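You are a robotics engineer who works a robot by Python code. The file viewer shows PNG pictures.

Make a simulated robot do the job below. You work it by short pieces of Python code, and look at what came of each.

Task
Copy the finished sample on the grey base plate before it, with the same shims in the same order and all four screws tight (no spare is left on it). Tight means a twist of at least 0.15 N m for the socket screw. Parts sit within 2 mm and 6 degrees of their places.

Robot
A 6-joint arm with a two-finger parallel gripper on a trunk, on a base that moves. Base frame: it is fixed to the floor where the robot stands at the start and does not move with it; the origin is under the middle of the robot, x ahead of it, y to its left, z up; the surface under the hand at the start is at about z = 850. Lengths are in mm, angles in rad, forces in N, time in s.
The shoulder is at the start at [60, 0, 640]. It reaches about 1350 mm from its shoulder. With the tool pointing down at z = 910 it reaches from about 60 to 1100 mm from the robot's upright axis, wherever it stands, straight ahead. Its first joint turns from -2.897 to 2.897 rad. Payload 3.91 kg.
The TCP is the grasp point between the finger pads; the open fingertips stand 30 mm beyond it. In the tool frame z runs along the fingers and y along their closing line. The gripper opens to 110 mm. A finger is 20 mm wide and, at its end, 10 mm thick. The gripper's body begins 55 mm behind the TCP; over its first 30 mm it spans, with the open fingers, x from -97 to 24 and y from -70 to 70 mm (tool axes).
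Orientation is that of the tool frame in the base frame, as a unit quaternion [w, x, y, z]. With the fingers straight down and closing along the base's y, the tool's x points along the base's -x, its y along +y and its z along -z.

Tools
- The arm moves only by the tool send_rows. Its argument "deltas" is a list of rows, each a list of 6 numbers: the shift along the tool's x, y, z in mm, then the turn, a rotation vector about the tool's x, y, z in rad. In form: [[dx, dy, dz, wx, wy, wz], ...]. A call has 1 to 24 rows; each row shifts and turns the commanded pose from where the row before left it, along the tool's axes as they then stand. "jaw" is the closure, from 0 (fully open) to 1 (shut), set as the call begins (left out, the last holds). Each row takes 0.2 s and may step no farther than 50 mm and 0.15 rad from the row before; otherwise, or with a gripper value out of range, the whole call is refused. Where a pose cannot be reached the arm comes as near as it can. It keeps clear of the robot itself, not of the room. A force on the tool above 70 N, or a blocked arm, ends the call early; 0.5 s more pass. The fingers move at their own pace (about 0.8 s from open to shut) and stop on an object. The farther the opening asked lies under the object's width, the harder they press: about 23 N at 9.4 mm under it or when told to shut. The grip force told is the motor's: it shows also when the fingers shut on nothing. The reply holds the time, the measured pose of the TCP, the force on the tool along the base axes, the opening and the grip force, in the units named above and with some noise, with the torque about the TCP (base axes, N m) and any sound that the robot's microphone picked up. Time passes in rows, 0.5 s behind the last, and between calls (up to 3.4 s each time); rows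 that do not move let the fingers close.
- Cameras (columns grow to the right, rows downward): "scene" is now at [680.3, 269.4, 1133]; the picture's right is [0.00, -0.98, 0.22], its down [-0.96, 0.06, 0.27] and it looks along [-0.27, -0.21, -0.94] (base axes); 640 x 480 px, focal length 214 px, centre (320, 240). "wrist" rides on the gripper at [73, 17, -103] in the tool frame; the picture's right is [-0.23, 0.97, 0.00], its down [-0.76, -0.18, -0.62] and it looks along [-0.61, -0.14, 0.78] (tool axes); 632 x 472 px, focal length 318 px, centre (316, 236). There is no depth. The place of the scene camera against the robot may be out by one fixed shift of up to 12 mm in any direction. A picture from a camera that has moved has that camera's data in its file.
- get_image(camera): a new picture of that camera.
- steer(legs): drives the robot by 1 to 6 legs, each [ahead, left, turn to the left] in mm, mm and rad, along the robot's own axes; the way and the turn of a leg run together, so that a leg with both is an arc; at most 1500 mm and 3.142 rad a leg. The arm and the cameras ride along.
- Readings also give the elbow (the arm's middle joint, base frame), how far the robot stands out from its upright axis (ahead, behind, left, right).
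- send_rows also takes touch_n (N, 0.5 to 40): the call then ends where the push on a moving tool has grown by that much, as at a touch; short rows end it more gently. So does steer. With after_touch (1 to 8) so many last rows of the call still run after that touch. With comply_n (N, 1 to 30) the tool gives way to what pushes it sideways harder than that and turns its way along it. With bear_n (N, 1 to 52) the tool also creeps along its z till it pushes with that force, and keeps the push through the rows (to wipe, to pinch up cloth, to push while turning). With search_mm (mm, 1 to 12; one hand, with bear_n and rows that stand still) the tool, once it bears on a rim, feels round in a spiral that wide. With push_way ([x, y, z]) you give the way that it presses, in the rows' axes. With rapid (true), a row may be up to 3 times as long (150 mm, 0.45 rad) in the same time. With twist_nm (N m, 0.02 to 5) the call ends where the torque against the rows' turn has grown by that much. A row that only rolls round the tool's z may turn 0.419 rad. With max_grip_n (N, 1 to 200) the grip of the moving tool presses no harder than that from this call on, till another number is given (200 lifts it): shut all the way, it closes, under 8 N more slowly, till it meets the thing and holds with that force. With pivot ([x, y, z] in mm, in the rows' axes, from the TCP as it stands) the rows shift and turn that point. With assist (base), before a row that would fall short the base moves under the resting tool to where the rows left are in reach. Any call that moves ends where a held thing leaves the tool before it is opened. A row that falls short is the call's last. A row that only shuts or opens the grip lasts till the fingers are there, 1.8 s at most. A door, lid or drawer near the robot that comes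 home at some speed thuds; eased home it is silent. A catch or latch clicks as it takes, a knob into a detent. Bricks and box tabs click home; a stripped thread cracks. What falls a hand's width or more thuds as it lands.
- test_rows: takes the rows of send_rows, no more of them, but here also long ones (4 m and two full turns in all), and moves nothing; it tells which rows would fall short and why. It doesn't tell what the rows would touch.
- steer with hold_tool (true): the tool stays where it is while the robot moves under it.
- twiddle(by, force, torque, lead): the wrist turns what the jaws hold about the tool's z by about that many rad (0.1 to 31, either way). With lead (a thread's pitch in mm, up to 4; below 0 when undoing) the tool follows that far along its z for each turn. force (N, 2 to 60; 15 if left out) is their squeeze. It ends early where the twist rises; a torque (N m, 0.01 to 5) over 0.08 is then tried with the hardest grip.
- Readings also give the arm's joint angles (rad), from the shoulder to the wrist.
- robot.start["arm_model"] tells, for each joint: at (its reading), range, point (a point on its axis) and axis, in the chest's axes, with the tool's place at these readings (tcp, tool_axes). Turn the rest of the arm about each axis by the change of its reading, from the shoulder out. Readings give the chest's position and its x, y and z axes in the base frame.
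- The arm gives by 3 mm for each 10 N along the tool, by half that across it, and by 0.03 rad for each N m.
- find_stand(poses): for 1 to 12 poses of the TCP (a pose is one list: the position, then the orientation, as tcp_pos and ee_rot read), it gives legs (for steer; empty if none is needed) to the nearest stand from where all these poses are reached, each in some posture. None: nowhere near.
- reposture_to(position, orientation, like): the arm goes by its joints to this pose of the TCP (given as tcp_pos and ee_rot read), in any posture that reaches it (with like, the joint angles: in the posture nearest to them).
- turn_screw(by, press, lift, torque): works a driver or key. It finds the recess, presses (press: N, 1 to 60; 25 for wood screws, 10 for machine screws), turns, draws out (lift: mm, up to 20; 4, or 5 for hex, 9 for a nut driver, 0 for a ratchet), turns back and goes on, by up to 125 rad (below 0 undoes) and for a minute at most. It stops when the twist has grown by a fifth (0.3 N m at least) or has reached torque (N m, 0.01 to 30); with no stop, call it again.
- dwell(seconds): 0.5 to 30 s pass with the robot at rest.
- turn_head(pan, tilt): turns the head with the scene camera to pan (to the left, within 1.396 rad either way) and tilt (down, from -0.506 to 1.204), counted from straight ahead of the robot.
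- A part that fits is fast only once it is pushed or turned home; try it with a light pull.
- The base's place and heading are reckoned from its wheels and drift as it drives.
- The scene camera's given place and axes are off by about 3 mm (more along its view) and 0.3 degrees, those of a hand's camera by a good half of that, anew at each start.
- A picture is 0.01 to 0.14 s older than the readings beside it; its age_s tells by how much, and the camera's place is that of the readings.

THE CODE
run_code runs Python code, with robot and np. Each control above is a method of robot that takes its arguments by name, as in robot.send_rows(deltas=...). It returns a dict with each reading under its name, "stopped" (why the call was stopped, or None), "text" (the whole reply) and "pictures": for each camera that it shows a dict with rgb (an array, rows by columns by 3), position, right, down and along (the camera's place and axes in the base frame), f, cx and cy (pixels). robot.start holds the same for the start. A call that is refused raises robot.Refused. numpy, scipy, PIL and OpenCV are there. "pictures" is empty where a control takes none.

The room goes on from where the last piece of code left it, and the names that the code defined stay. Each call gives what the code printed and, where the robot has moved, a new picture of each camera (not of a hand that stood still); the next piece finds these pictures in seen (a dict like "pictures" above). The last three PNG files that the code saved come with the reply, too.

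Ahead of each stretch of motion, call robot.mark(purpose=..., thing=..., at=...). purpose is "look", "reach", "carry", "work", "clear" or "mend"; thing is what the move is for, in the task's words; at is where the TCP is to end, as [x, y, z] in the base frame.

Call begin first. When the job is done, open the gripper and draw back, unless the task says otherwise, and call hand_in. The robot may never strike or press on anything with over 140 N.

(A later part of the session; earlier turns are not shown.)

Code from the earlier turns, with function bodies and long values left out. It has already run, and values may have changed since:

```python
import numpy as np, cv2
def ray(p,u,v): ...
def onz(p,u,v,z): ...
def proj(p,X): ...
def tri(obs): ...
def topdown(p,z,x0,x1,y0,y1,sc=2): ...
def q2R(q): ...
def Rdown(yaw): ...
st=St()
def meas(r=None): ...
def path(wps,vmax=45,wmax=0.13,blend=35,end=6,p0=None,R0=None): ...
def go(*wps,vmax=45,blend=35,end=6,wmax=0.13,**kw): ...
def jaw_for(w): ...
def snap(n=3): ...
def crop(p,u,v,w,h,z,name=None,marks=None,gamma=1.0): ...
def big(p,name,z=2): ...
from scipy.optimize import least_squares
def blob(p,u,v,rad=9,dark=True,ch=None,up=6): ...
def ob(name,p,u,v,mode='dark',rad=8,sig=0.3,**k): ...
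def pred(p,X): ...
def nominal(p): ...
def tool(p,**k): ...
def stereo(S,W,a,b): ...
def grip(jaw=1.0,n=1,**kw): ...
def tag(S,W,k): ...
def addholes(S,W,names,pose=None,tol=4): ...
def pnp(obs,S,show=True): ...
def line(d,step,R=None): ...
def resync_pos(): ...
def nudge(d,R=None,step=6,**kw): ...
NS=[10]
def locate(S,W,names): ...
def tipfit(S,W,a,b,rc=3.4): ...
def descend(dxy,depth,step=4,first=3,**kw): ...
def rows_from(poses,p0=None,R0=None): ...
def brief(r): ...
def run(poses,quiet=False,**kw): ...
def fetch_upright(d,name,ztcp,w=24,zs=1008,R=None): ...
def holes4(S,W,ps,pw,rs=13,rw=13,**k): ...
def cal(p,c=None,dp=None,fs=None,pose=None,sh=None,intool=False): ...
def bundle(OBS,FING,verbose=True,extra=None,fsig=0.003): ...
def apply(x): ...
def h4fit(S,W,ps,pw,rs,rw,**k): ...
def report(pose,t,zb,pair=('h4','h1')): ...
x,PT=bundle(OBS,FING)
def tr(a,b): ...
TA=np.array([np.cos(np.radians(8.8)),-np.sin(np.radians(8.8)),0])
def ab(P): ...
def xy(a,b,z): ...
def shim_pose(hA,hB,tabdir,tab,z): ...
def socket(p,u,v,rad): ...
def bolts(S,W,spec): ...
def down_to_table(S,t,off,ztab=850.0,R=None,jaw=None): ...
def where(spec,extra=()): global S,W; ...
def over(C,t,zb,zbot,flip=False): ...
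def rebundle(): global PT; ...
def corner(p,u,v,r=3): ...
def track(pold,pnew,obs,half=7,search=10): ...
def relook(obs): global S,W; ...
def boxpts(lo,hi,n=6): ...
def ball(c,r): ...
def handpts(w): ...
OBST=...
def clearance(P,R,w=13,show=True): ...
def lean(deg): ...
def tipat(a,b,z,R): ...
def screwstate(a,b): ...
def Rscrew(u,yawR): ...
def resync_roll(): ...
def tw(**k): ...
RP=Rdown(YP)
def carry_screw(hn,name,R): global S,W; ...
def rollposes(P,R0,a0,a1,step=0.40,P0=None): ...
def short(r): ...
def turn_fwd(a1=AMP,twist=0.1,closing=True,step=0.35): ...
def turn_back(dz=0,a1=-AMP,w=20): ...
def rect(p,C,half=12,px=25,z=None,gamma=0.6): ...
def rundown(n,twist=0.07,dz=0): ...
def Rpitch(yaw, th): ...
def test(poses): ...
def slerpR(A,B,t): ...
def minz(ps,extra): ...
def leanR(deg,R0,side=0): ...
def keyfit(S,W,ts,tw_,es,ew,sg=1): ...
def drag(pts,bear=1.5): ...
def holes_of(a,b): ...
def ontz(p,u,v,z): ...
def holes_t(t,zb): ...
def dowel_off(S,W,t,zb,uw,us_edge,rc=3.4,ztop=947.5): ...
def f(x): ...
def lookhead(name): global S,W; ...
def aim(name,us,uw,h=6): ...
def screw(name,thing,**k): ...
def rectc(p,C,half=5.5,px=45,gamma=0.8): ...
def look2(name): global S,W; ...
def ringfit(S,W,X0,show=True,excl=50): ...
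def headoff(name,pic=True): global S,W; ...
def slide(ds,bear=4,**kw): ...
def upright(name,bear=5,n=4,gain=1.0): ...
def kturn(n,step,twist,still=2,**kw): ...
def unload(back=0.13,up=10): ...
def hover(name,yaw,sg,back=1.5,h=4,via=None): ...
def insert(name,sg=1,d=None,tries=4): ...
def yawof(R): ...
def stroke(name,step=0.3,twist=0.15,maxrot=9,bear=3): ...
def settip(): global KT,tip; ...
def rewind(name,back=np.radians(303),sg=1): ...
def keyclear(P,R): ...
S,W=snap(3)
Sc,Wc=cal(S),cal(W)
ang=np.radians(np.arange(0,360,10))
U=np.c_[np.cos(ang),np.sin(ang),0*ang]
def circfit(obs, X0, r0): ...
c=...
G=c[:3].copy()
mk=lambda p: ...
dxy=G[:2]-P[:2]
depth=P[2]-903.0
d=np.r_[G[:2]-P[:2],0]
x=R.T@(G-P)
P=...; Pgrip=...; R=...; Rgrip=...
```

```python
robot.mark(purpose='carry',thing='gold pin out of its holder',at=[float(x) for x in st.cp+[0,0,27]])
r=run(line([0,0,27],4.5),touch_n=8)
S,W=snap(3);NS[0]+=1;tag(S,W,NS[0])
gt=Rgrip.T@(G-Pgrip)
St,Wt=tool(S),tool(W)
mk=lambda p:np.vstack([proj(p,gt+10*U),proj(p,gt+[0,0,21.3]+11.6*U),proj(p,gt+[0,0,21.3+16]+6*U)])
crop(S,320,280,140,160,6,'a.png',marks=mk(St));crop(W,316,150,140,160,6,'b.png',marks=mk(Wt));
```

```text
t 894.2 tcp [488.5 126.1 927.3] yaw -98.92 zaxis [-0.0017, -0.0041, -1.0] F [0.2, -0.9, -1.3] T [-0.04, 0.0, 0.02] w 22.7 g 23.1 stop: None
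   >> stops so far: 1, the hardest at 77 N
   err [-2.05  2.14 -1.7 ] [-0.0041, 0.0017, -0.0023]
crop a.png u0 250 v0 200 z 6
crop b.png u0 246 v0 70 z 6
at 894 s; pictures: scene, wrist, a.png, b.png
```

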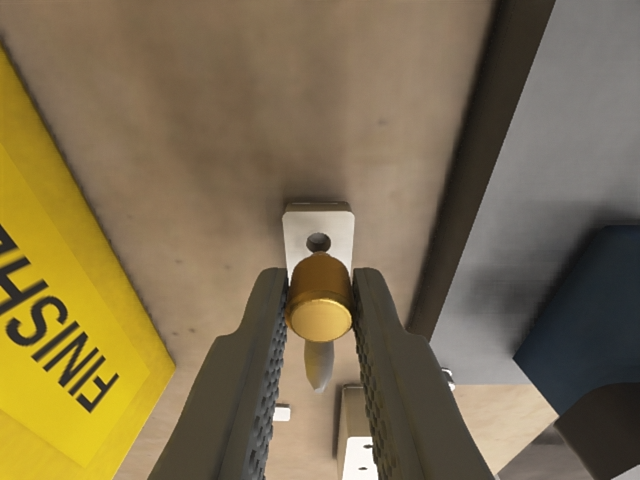

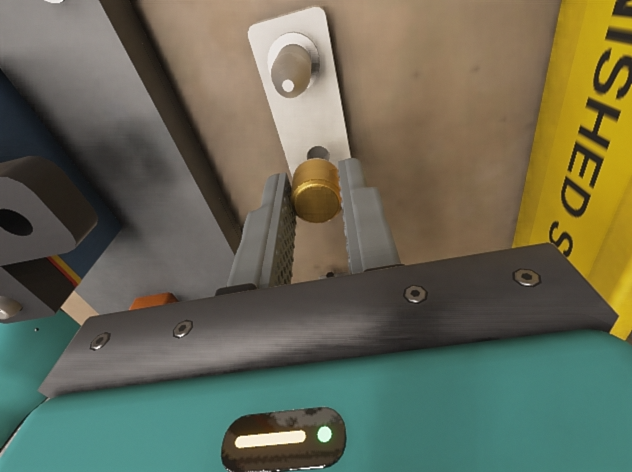

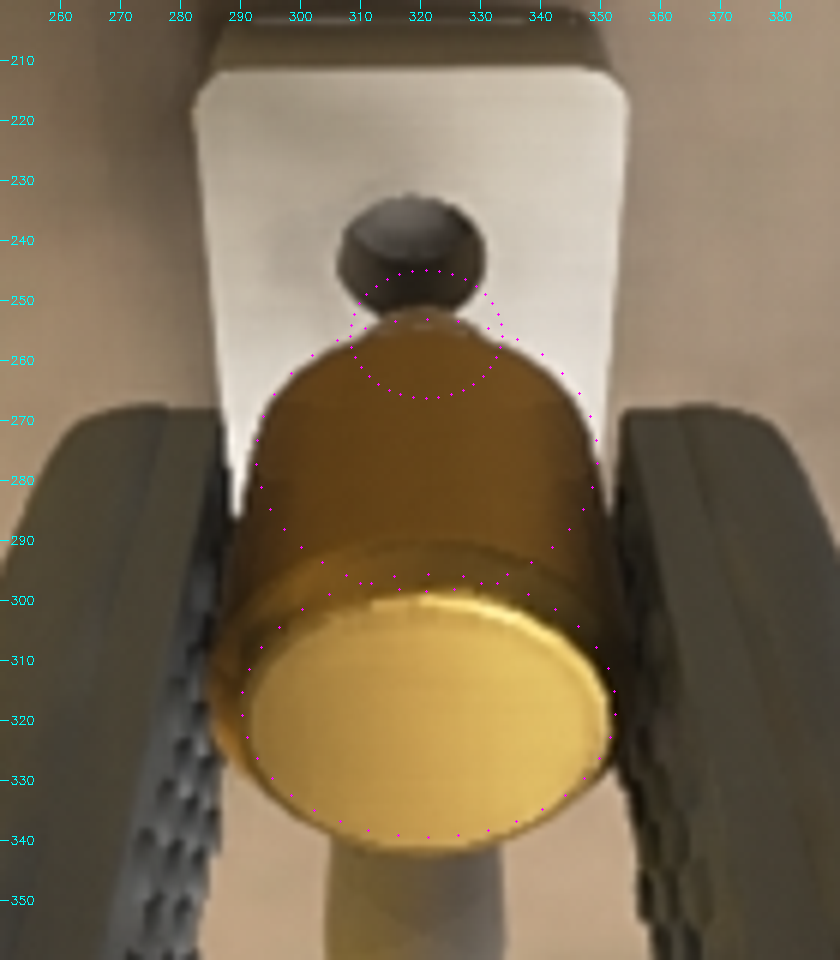

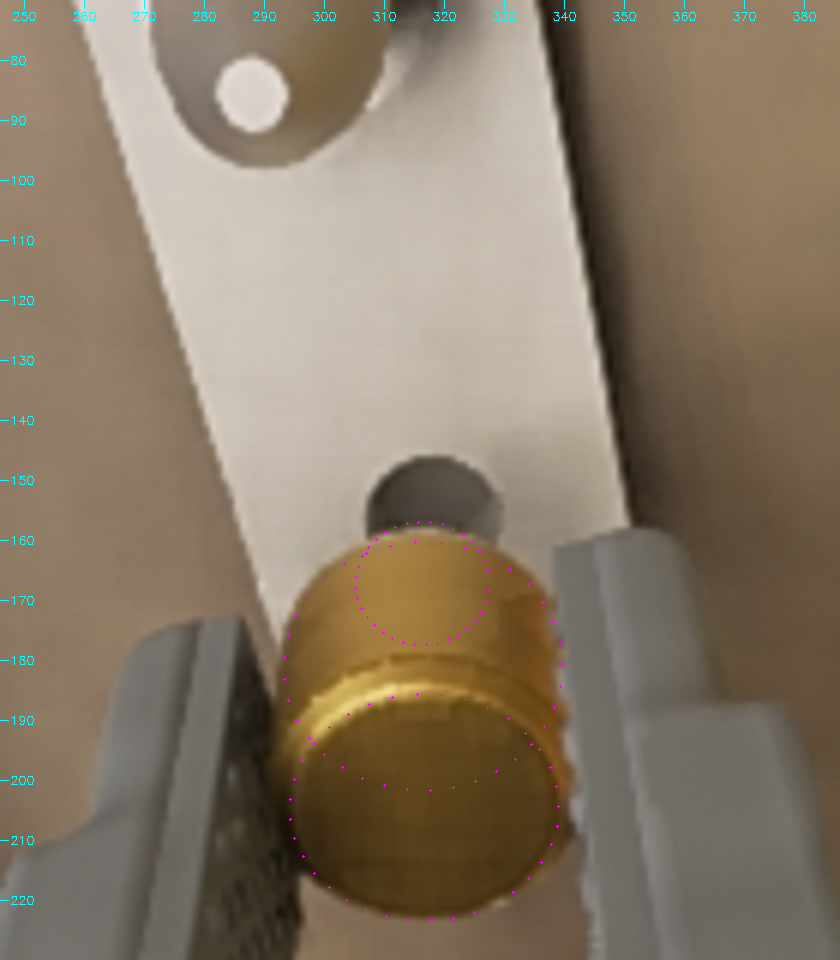

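```python
BO=np.array([365.8,17.2,940.7])
gt=np.array([-1.0,-0.2,13.6])
Ph=BO+[0,0,23]-RP@(gt+[0,0,21.3]);print(Ph);assert 992<Ph[2]<1005
robot.mark(purpose='carry',thing='gold pin to the bracket on the orange block',at=[float(x) for x in Ph-[0,0,23]])
wps=[(np.array([470.,110,1006]),RP),(Ph+[8,6,10],RP),(Ph,RP)]
ps=path(wps,vmax=35,blend=30,end=5);print([clearance(p,R,w=24,show=False) for p,R in ps])
r=run(ps)
S,W=snap(3);NS[0]+=1;tag(S,W,NS[0])
St,Wt=tool(S),tool(W);Sc,Wc=cal(S),cal(W)
mk=lambda p,q:np.vstack([proj(p,gt+10*U),proj(p,gt+[0,0,21.3]+11.6*U),proj(q,BO+6*U)])
crop(S,320,280,140,160,6,'a.png',marks=mk(St,Sc),gamma=0.7);crop(W,316,150,140,160,6,'b.png',marks=mk(Wt,Wc),gamma=0.7);
```

```text
[366.15  18.16 998.6 ]
[(('fingers', 'pins'), 0.0), (('fingers', 'pins'), 22.0), (('fingers', 'pins'), 52.6), (('fingers', 'myBarm'), 64.1), (('fingers', 'myOarm'), 45.0), (('fingers', 'myOarm'), 36.0), (('fingers', 'myO'), 29.2), (('fingers', 'myO'), 21.1), (('fingers', 'myO'), 17.6)]
t 896.3 tcp [363.9  19.2 999.2] yaw -98.92 zaxis [-0.0015, -0.0013, -1.0] F [0.4, 0.3, -0.8] T [0.01, -0.01, -0.01] w 22.7 g 22.9 stop: None
   >> stops so far: 1, the hardest at 77 N
   err [-2.25  1.04  0.6 ] [-0.0013, 0.0015, -0.0023]
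crop a.png u0 250 v0 200 z 6
crop b.png u0 246 v0 70 z 6
at 896 s; pictures: scene, wrist, a.png, b.png
```

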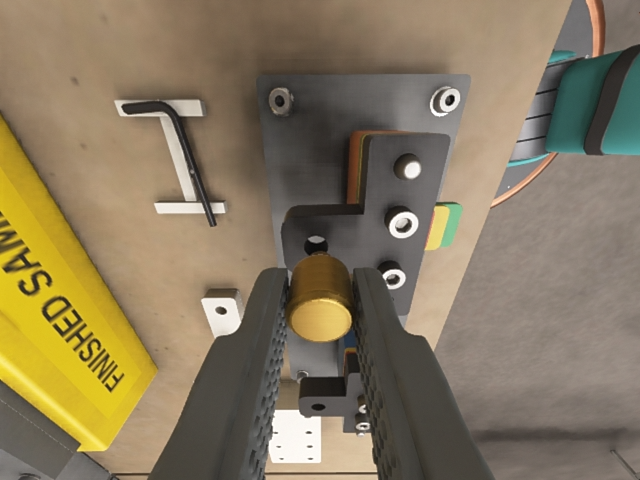

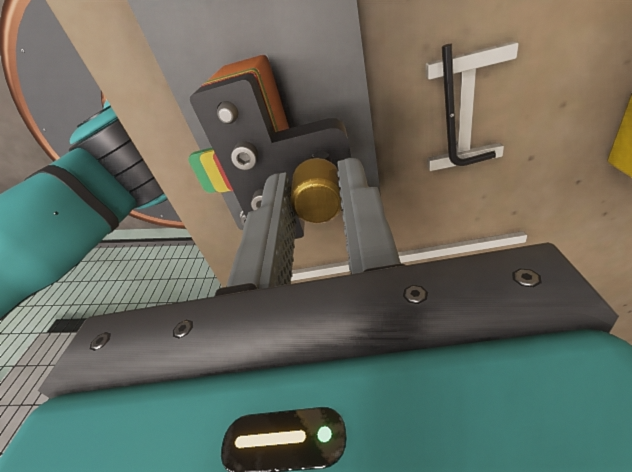

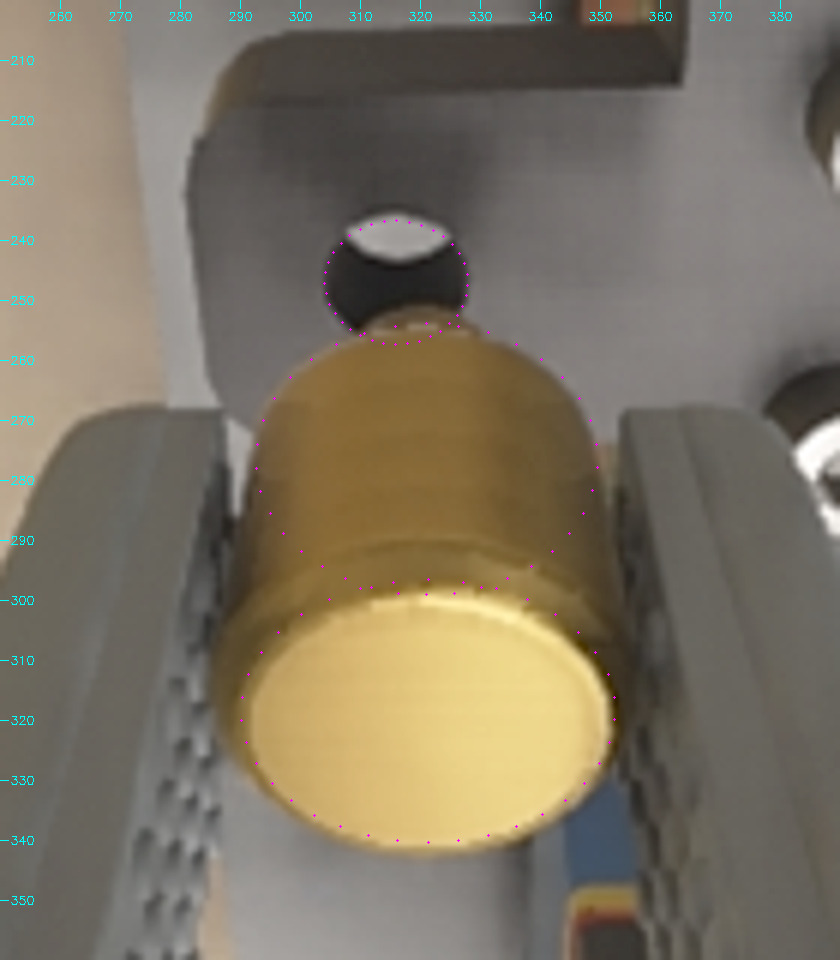

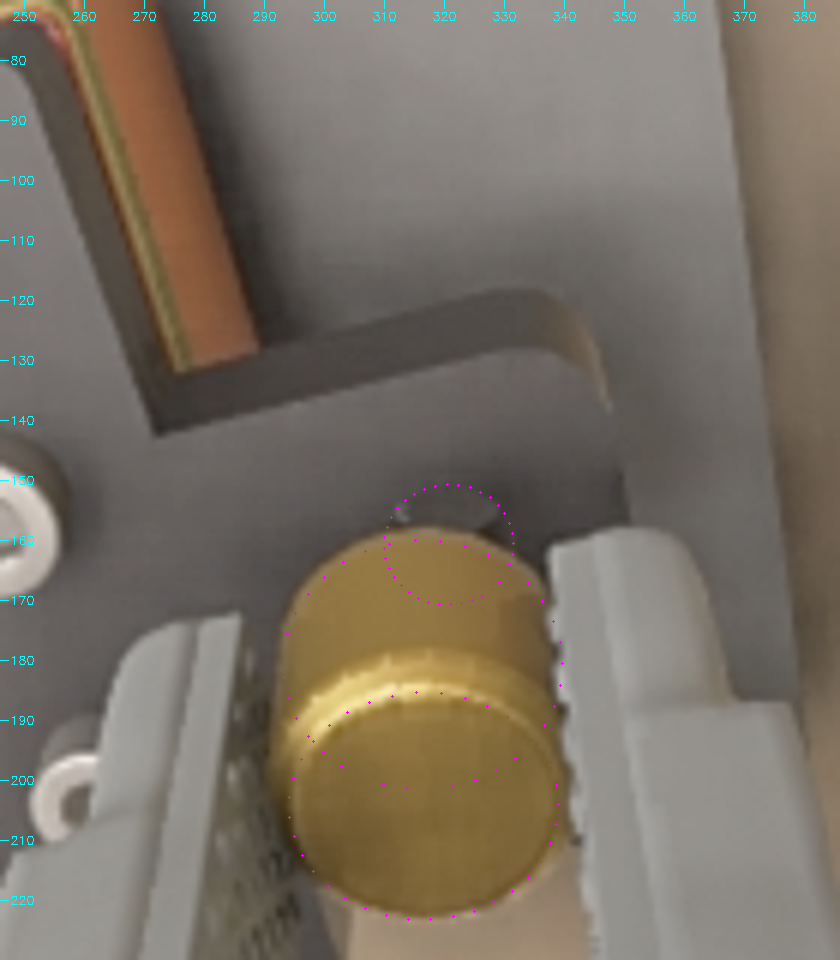

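```python
BO=np.array([365.8,17.0,940.7])
def pinoff(B,gt,L):
    P,R=meas();T=P+R@(gt+[0,0,L]);d=B-T;print('bore - tip',d);return d
d=pinoff(BO,gt,34.5)
r=descend(d[:2]*0.7,7,step=2.5,first=3,touch_n=4)
d=pinoff(BO,gt,34.5)
```

```text
bore - tip [  2.33  -1.18 -10.4 ]
t 897.4 tcp [366.9  18.6 991.8] yaw -98.92 zaxis [-0.0017, -0.0041, -1.0] F [-0.1, -0.8, -1.1] T [0.01, -0.03, 0.01] w 22.7 g 22.9 stop: None
   >> stops so far: 1, the hardest at 77 N
   err [-0.88  1.27  0.2 ] [-0.0041, 0.0017, -0.0023]
bore - tip [-0.66 -0.44 -3.01]
at 897 s; pictures: scene, wrist
```

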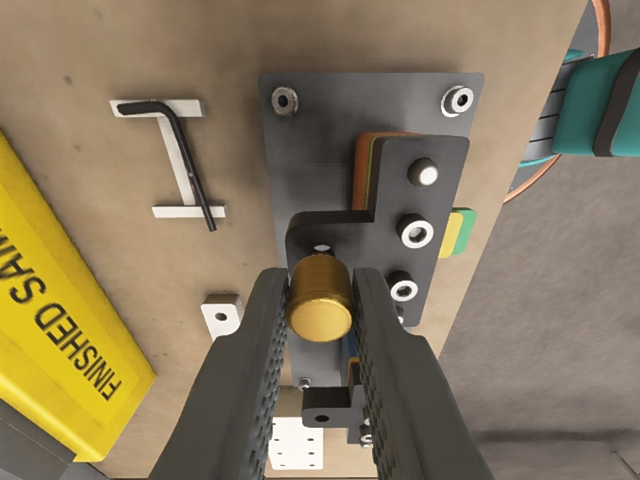

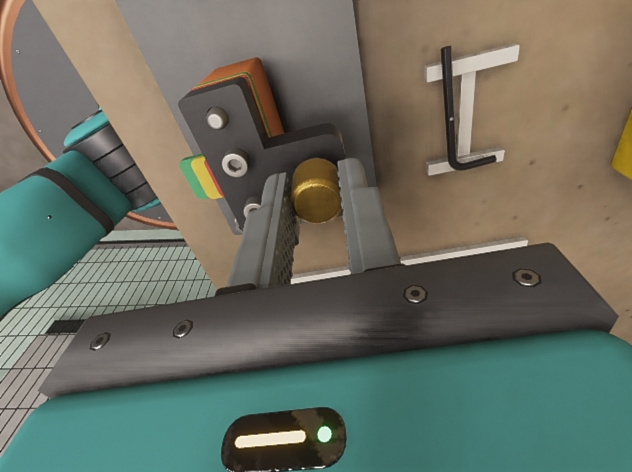

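```python
robot.mark(purpose='carry',thing='gold pin into the bracket bore',at=[366.2,18.1,975.6])
r=descend(d[:2]*0.8,18,step=2,first=1.5,touch_n=6)
d=pinoff(BO,gt,21.3)
```

```text
t 899.6 tcp [366.4  17.7 975.9] yaw -98.92 zaxis [0.0011, -0.0043, -1.0] F [1.7, -1.3, 2.0] T [-0.02, -0.1, -0.03] w 22.7 g 22.8 stop: None
   >> stops so far: 1, the hardest at 77 N
   err [-0.85  0.72  2.3 ] [-0.0043, -0.0011, -0.0023]
bore - tip [-0.29  0.41 -0.3 ]
at 900 s; pictures: scene, wrist
```

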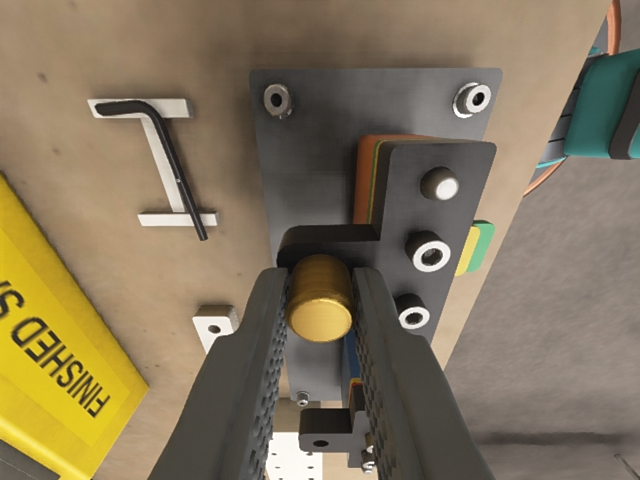

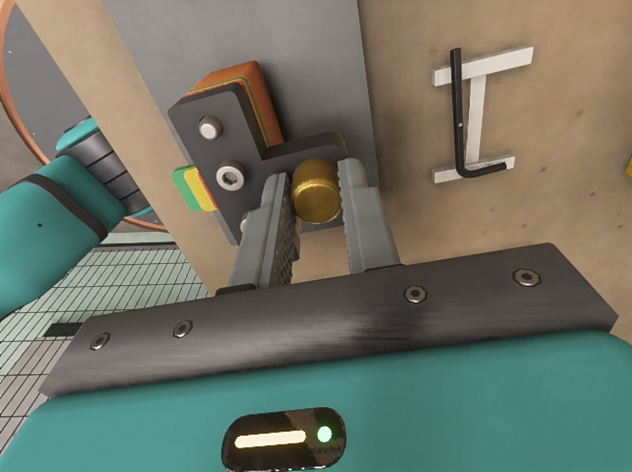

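```python
robot.mark(purpose='work',thing='gold pin: press it home',at=[366.3,17.8,975.3])
r=robot.send_rows(deltas=[[0]*6]*5,bear_n=14);st.last=r;brief(r);st.cp=meas()[0].copy()
d=pinoff(BO,gt,21.3)
S,W=snap(3);NS[0]+=1;tag(S,W,NS[0])
St,Wt=tool(S),tool(W);Sc,Wc=cal(S),cal(W)
mk=lambda p,q:np.vstack([proj(p,gt+10*U),proj(q,BO+11.7*U)])
crop(S,320,280,140,160,6,'a.png',marks=mk(St,Sc),gamma=0.7);crop(W,316,170,140,160,6,'b.png',marks=mk(Wt,Wc),gamma=0.7);
```

```text
t 900.8 tcp [366.4  17.8 975.9] yaw -98.76 zaxis [0.0011, -0.0043, -1.0] F [2.2, -0.6, 12.9] T [-0.05, -0.08, 0.02] w 22.7 g 23.0 stop: None
   >> mean force: [2.18, -0.93, 11.03]
   >> stops so far: 1, the hardest at 77 N
bore - tip [-0.29  0.31 -0.3 ]
crop a.png u0 250 v0 200 z 6
crop b.png u0 246 v0 90 z 6
at 901 s; pictures: scene, wrist, a.png, b.png
```

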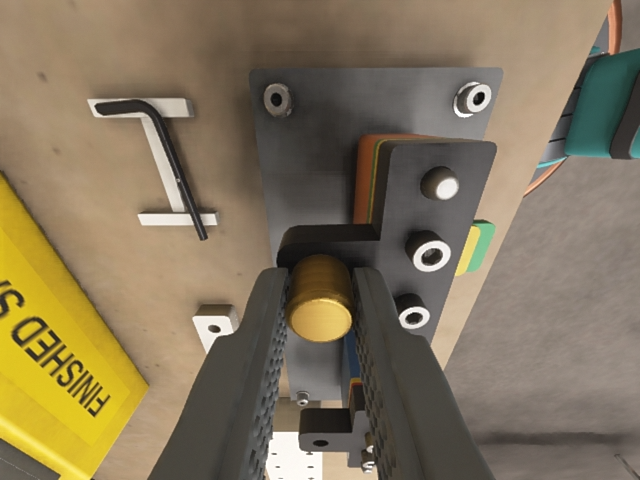

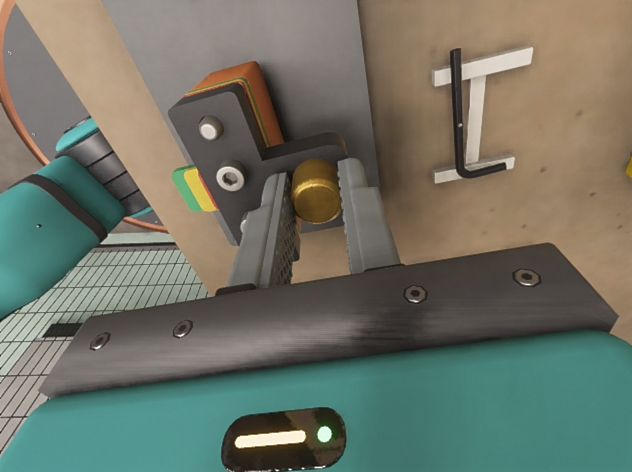

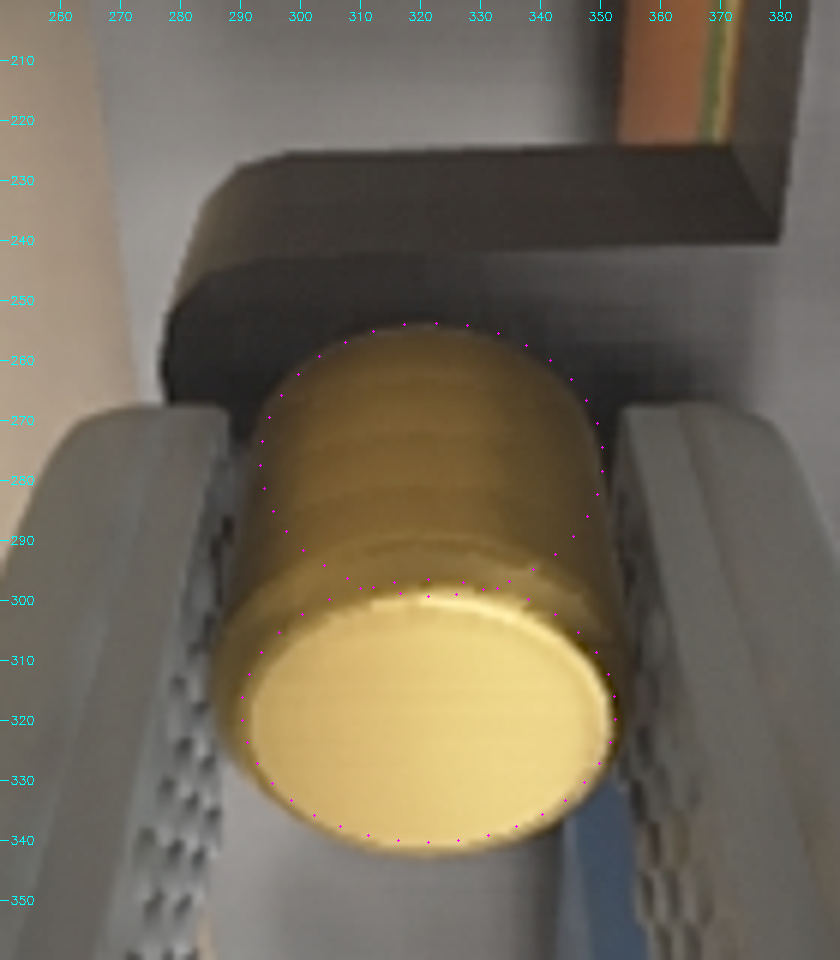

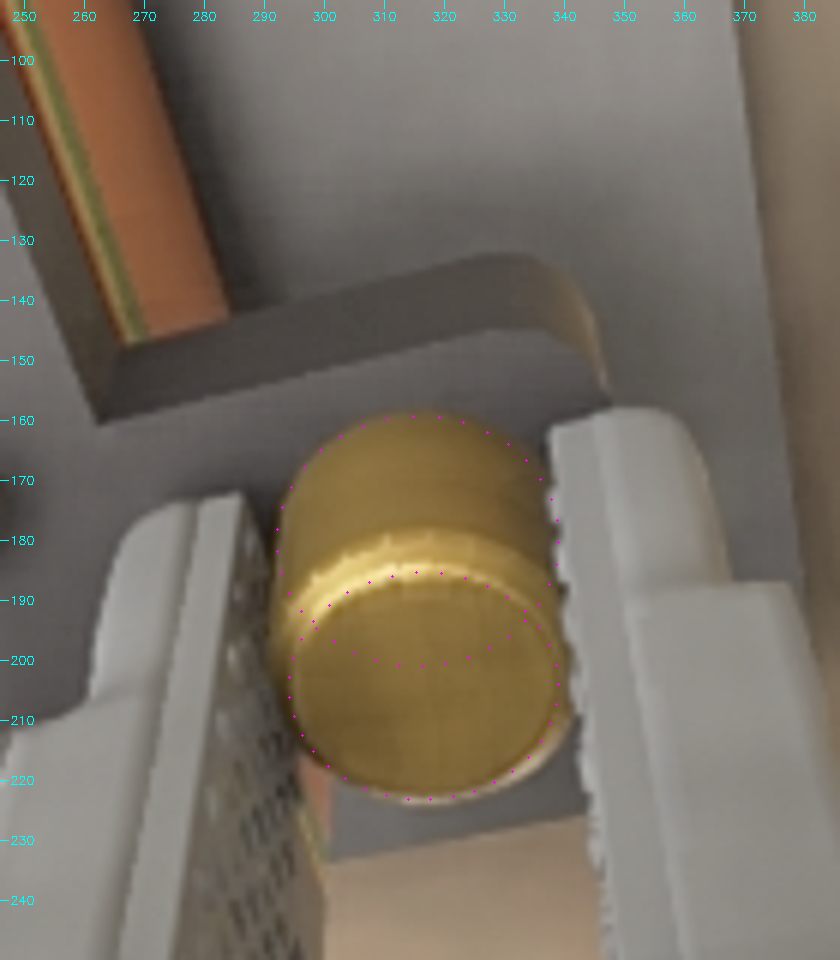

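```python
robot.mark(purpose='clear',thing='gold pin in the bracket',at=[366.4,17.8,1006.0])
r=robot.send_rows(deltas=[[0,0,-3.2,0,0,0]]);st.last=r;brief(r)
st.cp=meas()[0].copy();P0=st.cp.copy()
r=run([(P0,RP),(P0+[0,0,1],RP),(P0+[0,0,8],RP),(P0+[0,0,22],RP)],jaw=jaw_for(33))
OBST['mygold']=((347,61,940),(372,86,963))
Pg=np.r_[PT['grey'][:2],950.0]
robot.mark(purpose='reach',thing='grey pointed pin in the small holder',at=[float(x) for x in Pg])
wps=[(np.r_[P0[:2],1014],RP),(Pg+[-22,-26,55],RP),(Pg,RP)]
ps=path(wps,vmax=42,blend=22,end=6);print([(np.round(p).tolist(),clearance(p,R,w=33,show=False)) for p,R in ps]);assert min(p[2] for p,_ in ps)>945
r=run(ps)
S,W=snap(3);NS[0]+=1;tag(S,W,NS[0])
Sc,Wc=cal(S),cal(W)
mk=lambda p:np.vstack([proj(p,PT['grey']+2.2*U[::3]),proj(p,PT['grey']+[0,0,-40]+11.6*U),proj(p,PT['grey']+[0,0,-40]+7.6*U)])
crop(S,320,270,140,160,6,'a.png',marks=mk(Sc));crop(W,316,160,140,160,6,'b.png',marks=mk(Wc));
```

```text
t 901.2 tcp [366.4  17.8 975.9] yaw -98.76 zaxis [0.0011, -0.0043, -1.0] F [2.1, -0.4, 3.2] T [0.0, -0.1, 0.01] w 22.7 g 23.0 stop: None
   >> stops so far: 1, the hardest at 77 N
t 903.1 tcp [364.7  17.1 996.5] yaw -98.76 zaxis [-0.0002, -0.0028, -1.0] F [-1.0, -1.1, 0.7] T [0.02, 0.0, -0.03] w 33.0 g 0.1 stop: None
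   >> stops so far: 1, the hardest at 77 N
   err [-1.7 -0.7 -1.4] [-0.0028, 0.0002, 0.0005]
[([367.0, 18.0, 1010.0], (('fingers', 'mygold'), 16.8)), ([382.0, 37.0, 1013.0], (('fingers', 'mygold'), 19.7)), ([408.0, 67.0, 1011.0], (('fingers', 'mygold'), 37.0)), ([435.0, 99.0, 1008.0], (('fingers', 'myBarm'), 54.6)), ([462.0, 131.0, 1006.0], (('fingers', 'myBarm'), 45.6)), ([482.0, 154.0, 990.0], (('fingers', 'pins'), 48.5)), ([491.0, 165.0, 969.0], (('fingers', 'pins'), 26.6)), ([496.0, 171.0, 955.0], (('fingers', 'pins'), 13.1)), ([498.0, 173.0, 950.0], (('fingers', 'pins'), 8.0))]
t 905.8 tcp [499.8 174.7 949.1] yaw -98.76 zaxis [-0.0002, -0.0028, -1.0] F [0.1, -0.9, 0.6] T [0.02, -0.03, -0.03] w 33.0 g 0.0 stop: None
   >> stops so far: 1, the hardest at 77 N
   err [ 1.67  1.22 -0.9 ] [-0.0028, 0.0002, 0.0005]
crop a.png u0 250 v0 190 z 6
crop b.png u0 246 v0 80 z 6
at 906 s; pictures: scene, wrist, a.png, b.png
```

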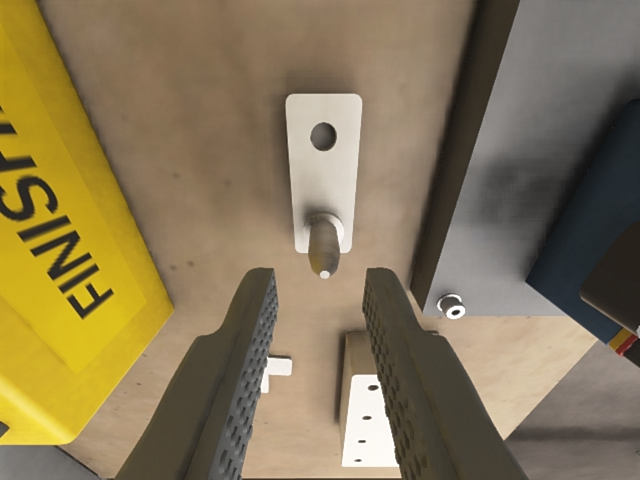

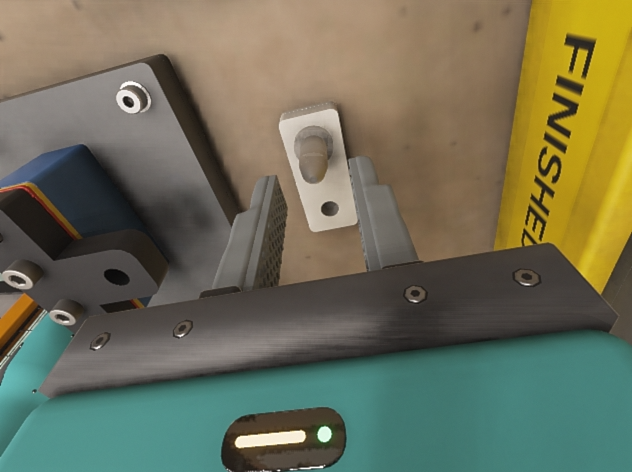

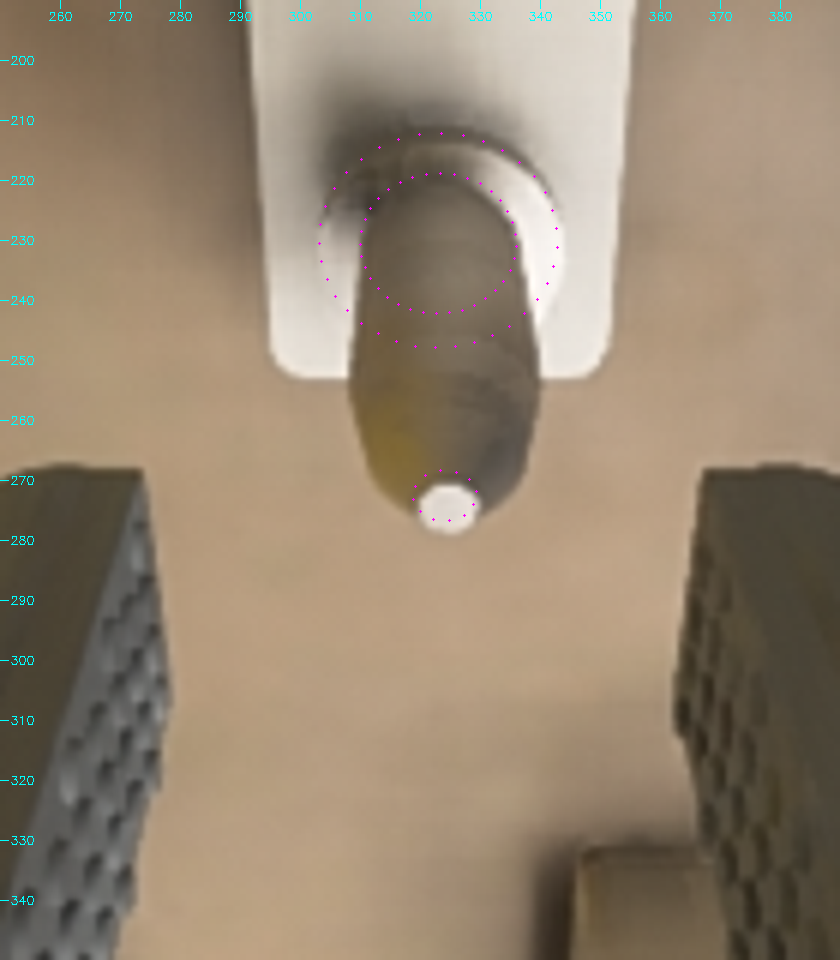

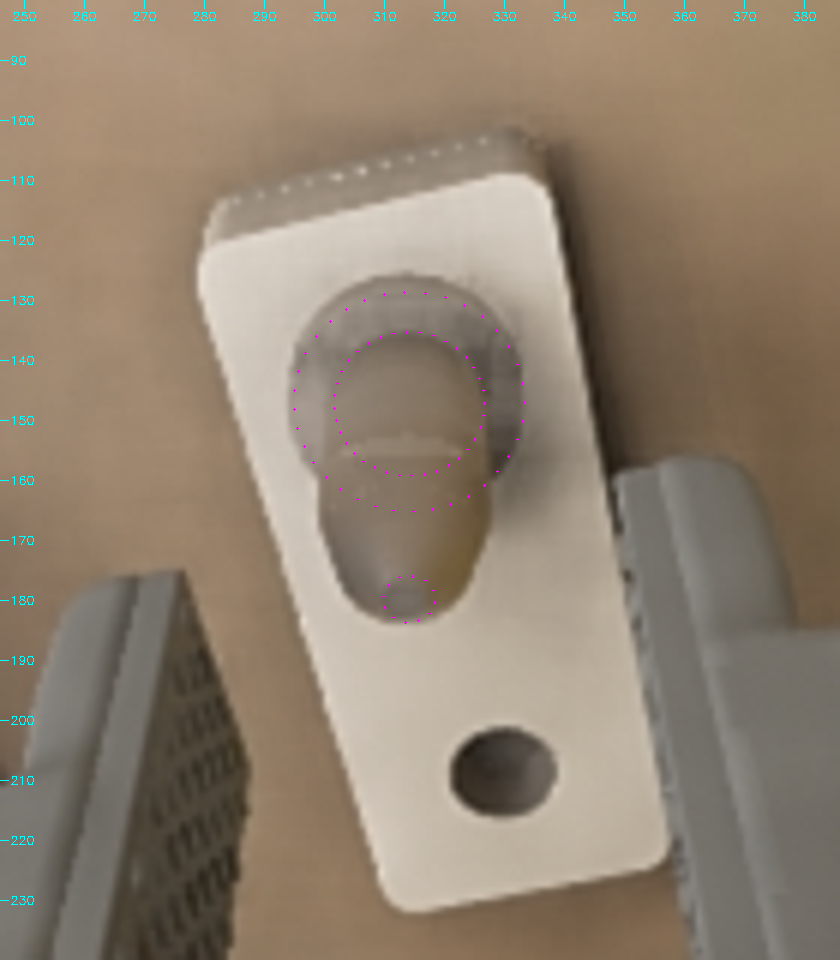

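```python
X,res=tri([(Sc,324.7,274.8),(Wc,313.5,179.5)]);print(X,res);G2=X.copy()
P,R=meas();err=P-st.cp
dxy=G2[:2]-P[:2]+0.5*err[:2];depth=st.cp[2]-905.5;print(dxy,depth);assert 40<depth<48
robot.mark(purpose='reach',thing='grey pointed pin',at=[float(G2[0]),float(G2[1]),905.5])
r=descend(dxy,depth,step=5,first=5,touch_n=5,jaw=jaw_for(27))
P,R=meas();x=R.T@(G2-P);print('pin in tool',x)
```

```text
[498.02 174.14 911.74] [[-0.0, -0.0], [-0.0, 0.0]]
[-0.94  0.05] 44.5
t 908.1 tcp [498.8 174.  904.3] yaw -98.92 zaxis [-0.003, -0.0026, -1.0] F [0.3, 1.0, 0.2] T [0.0, -0.02, -0.01] w 26.9 g 0.1 stop: None
   >> stops so far: 1, the hardest at 77 N
   err [ 1.61  0.47 -1.2 ] [-0.0026, 0.003, -0.0023]
pin in tool [-0.   -0.81 -7.44]
at 908 s; pictures: scene, wrist
```

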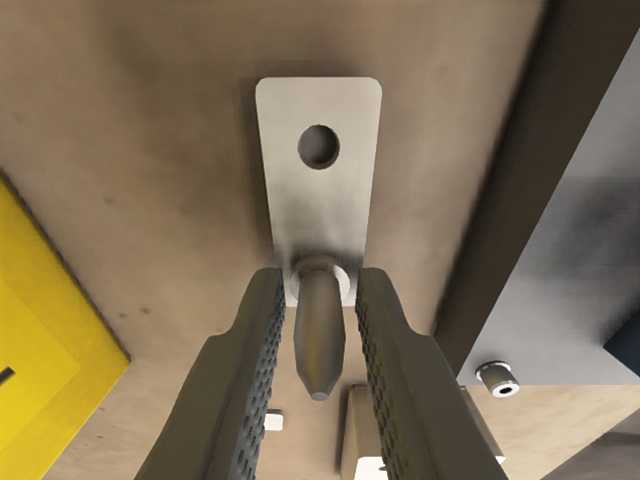

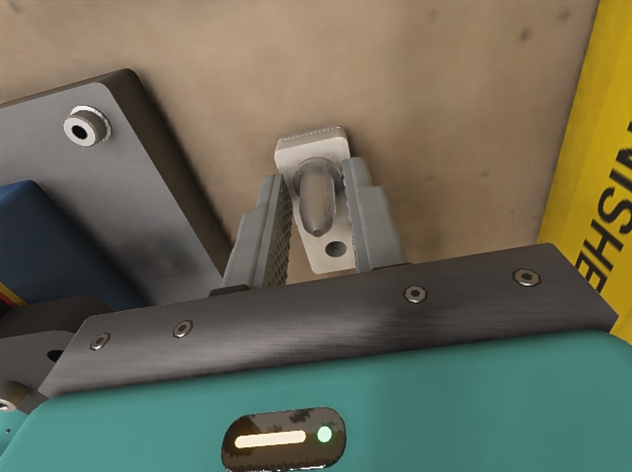

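```python
r=grip(1.0,3)
assert 12<r['width']<18
Pgrip,Rgrip=meas();g2=Rgrip.T@(G2-Pgrip);print(g2)
robot.mark(purpose='carry',thing='grey pointed pin out of its holder',at=[float(x) for x in st.cp+[0,0,27]])
r=run(line([0,0,27],4.5),touch_n=8)
S,W=snap(3);NS[0]+=1;tag(S,W,NS[0])
St,Wt=tool(S),tool(W)
mk=lambda p:np.vstack([proj(p,g2+2.2*U[::3]),proj(p,g2+[0,0,40.3]+11.6*U),proj(p,g2+[0,0,44.3]+11.6*U)])
crop(S,320,315,140,200,5,'a.png',marks=mk(St));crop(W,316,180,140,160,6,'b.png',marks=mk(Wt));
```

```text
t 909.1 tcp [499.1 173.7 904.2] yaw -98.92 zaxis [-0.0033, -0.0054, -1.0] F [1.1, -0.6, 0.1] T [0.01, 0.0, -0.05] w 14.8 g 22.6 stop: None
   >> mean force: [0.27, -0.07, -0.05]
   >> stops so far: 1, the hardest at 77 N
   err [ 1.91  0.17 -1.3 ] [-0.0054, 0.0033, -0.0023]
[ 0.22 -1.15 -7.54]
t 910.9 tcp [498.2 173.1 930.5] yaw -98.92 zaxis [-0.0033, -0.0054, -1.0] F [0.4, -0.5, -0.9] T [0.01, -0.02, 0.0] w 14.8 g 22.6 stop: None
   >> stops so far: 1, the hardest at 77 N
   err [ 1.01 -0.43 -2.  ] [-0.0054, 0.0033, -0.0023]
crop a.png u0 250 v0 215 z 5
crop b.png u0 246 v0 100 z 6
at 911 s; pictures: scene, wrist, a.png, b.png
```

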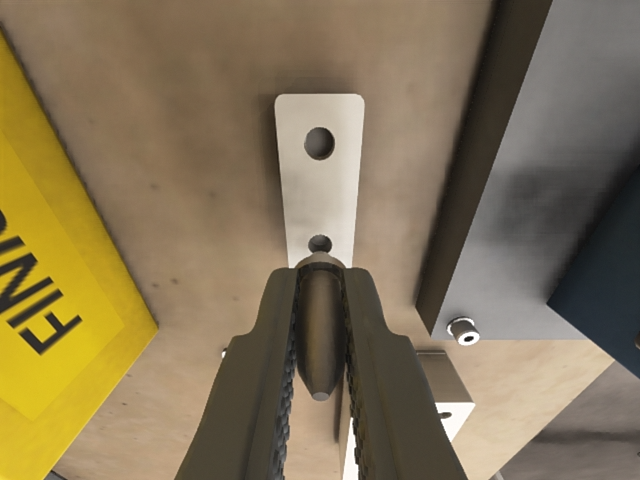

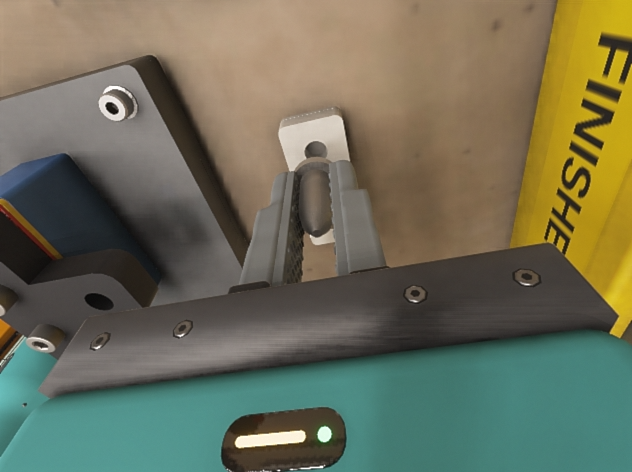

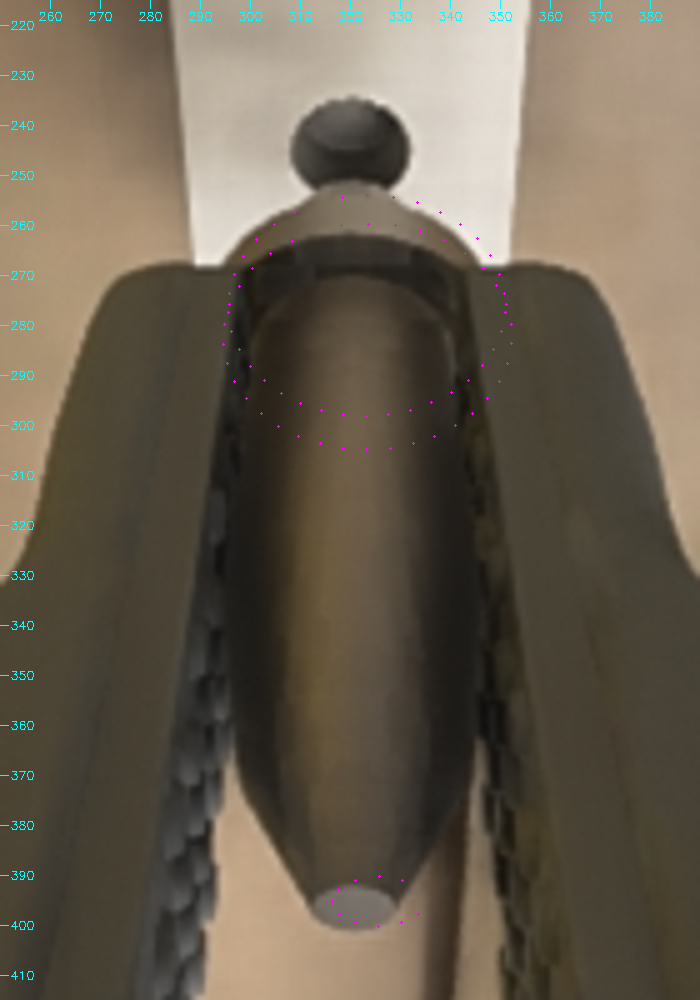

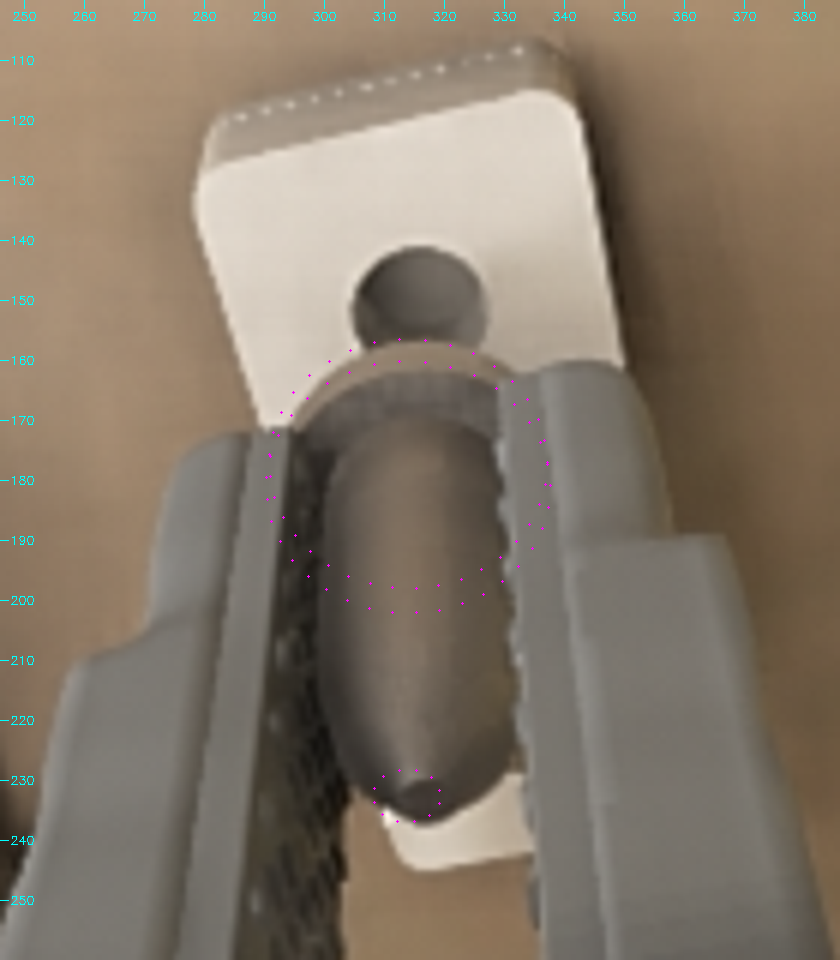

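```python
Wc=cal(W);b1=onz(Wc,98.3,301.3,940.8);print('bore from this view',b1,'from holes',(PT['h2']+PT['h3'])/2+39*TA)
BB=np.array([391.0,175.2,940.8]);assert np.linalg.norm(b1-BB)<4
g2=np.array([0.2,-0.1,-7.9])
Ph=BB+[0,0,23]-RP@(g2+[0,0,44.3]);print(Ph);assert 992<Ph[2]<1005
robot.mark(purpose='carry',thing='grey pointed pin to the bracket on the blue block',at=[float(x) for x in Ph-[0,0,23]])
wps=[(np.array([470.,174,1007]),RP),(Ph+[8,0,8],RP),(Ph,RP)]
ps=path(wps,vmax=35,blend=30,end=5);print([(np.round(p).tolist(),clearance(p,R,w=16,show=False)) for p,R in ps])
r=run(ps)
S,W=snap(3);NS[0]+=1;tag(S,W,NS[0])
St,Wt=tool(S),tool(W);Sc,Wc=cal(S),cal(W)
mk=lambda p,q:np.vstack([proj(p,g2+2.2*U[::3]),proj(p,g2+[0,0,44.3]+11.6*U),proj(q,BB+6*U)])
crop(S,320,255,90,90,10,'a.png',marks=mk(St,Sc),gamma=0.7);crop(W,316,165,90,90,10,'b.png',marks=mk(Wt,Wc),gamma=0.7);
```

```text
bore from this view [390.83 175.59 940.8 ] from holes [391.15 175.2  875.56]
[ 391.07  174.99 1000.2 ]
[([494.0, 174.0, 942.0], (('fingers', 'pins'), 0.0)), ([487.0, 174.0, 962.0], (('fingers', 'pins'), 19.8)), ([476.0, 174.0, 988.0], (('fingers', 'pins'), 46.3)), ([454.0, 174.0, 1006.0], (('fingers', 'myBarm'), 41.1)), ([425.0, 175.0, 1008.0], (('fingers', 'myBarm'), 35.8)), ([405.0, 175.0, 1008.0], (('fingers', 'myB'), 32.1)), ([394.0, 175.0, 1003.0], (('fingers', 'myB'), 23.1)), ([391.0, 175.0, 1000.0], (('fingers', 'myB'), 19.6))]
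t 913.0 tcp [393.2 175.6 998.3] yaw -98.92 zaxis [-0.0033, -0.0054, -1.0] F [1.0, 0.1, -1.5] T [-0.01, -0.02, 0.03] w 14.8 g 23.0 stop: None
   >> stops so far: 1, the hardest at 77 N
   err [ 2.13  0.61 -1.9 ] [-0.0054, 0.0033, -0.0023]
crop a.png u0 275 v0 210 z 10
crop b.png u0 271 v0 120 z 10
at 913 s; pictures: scene, wrist, a.png, b.png
```

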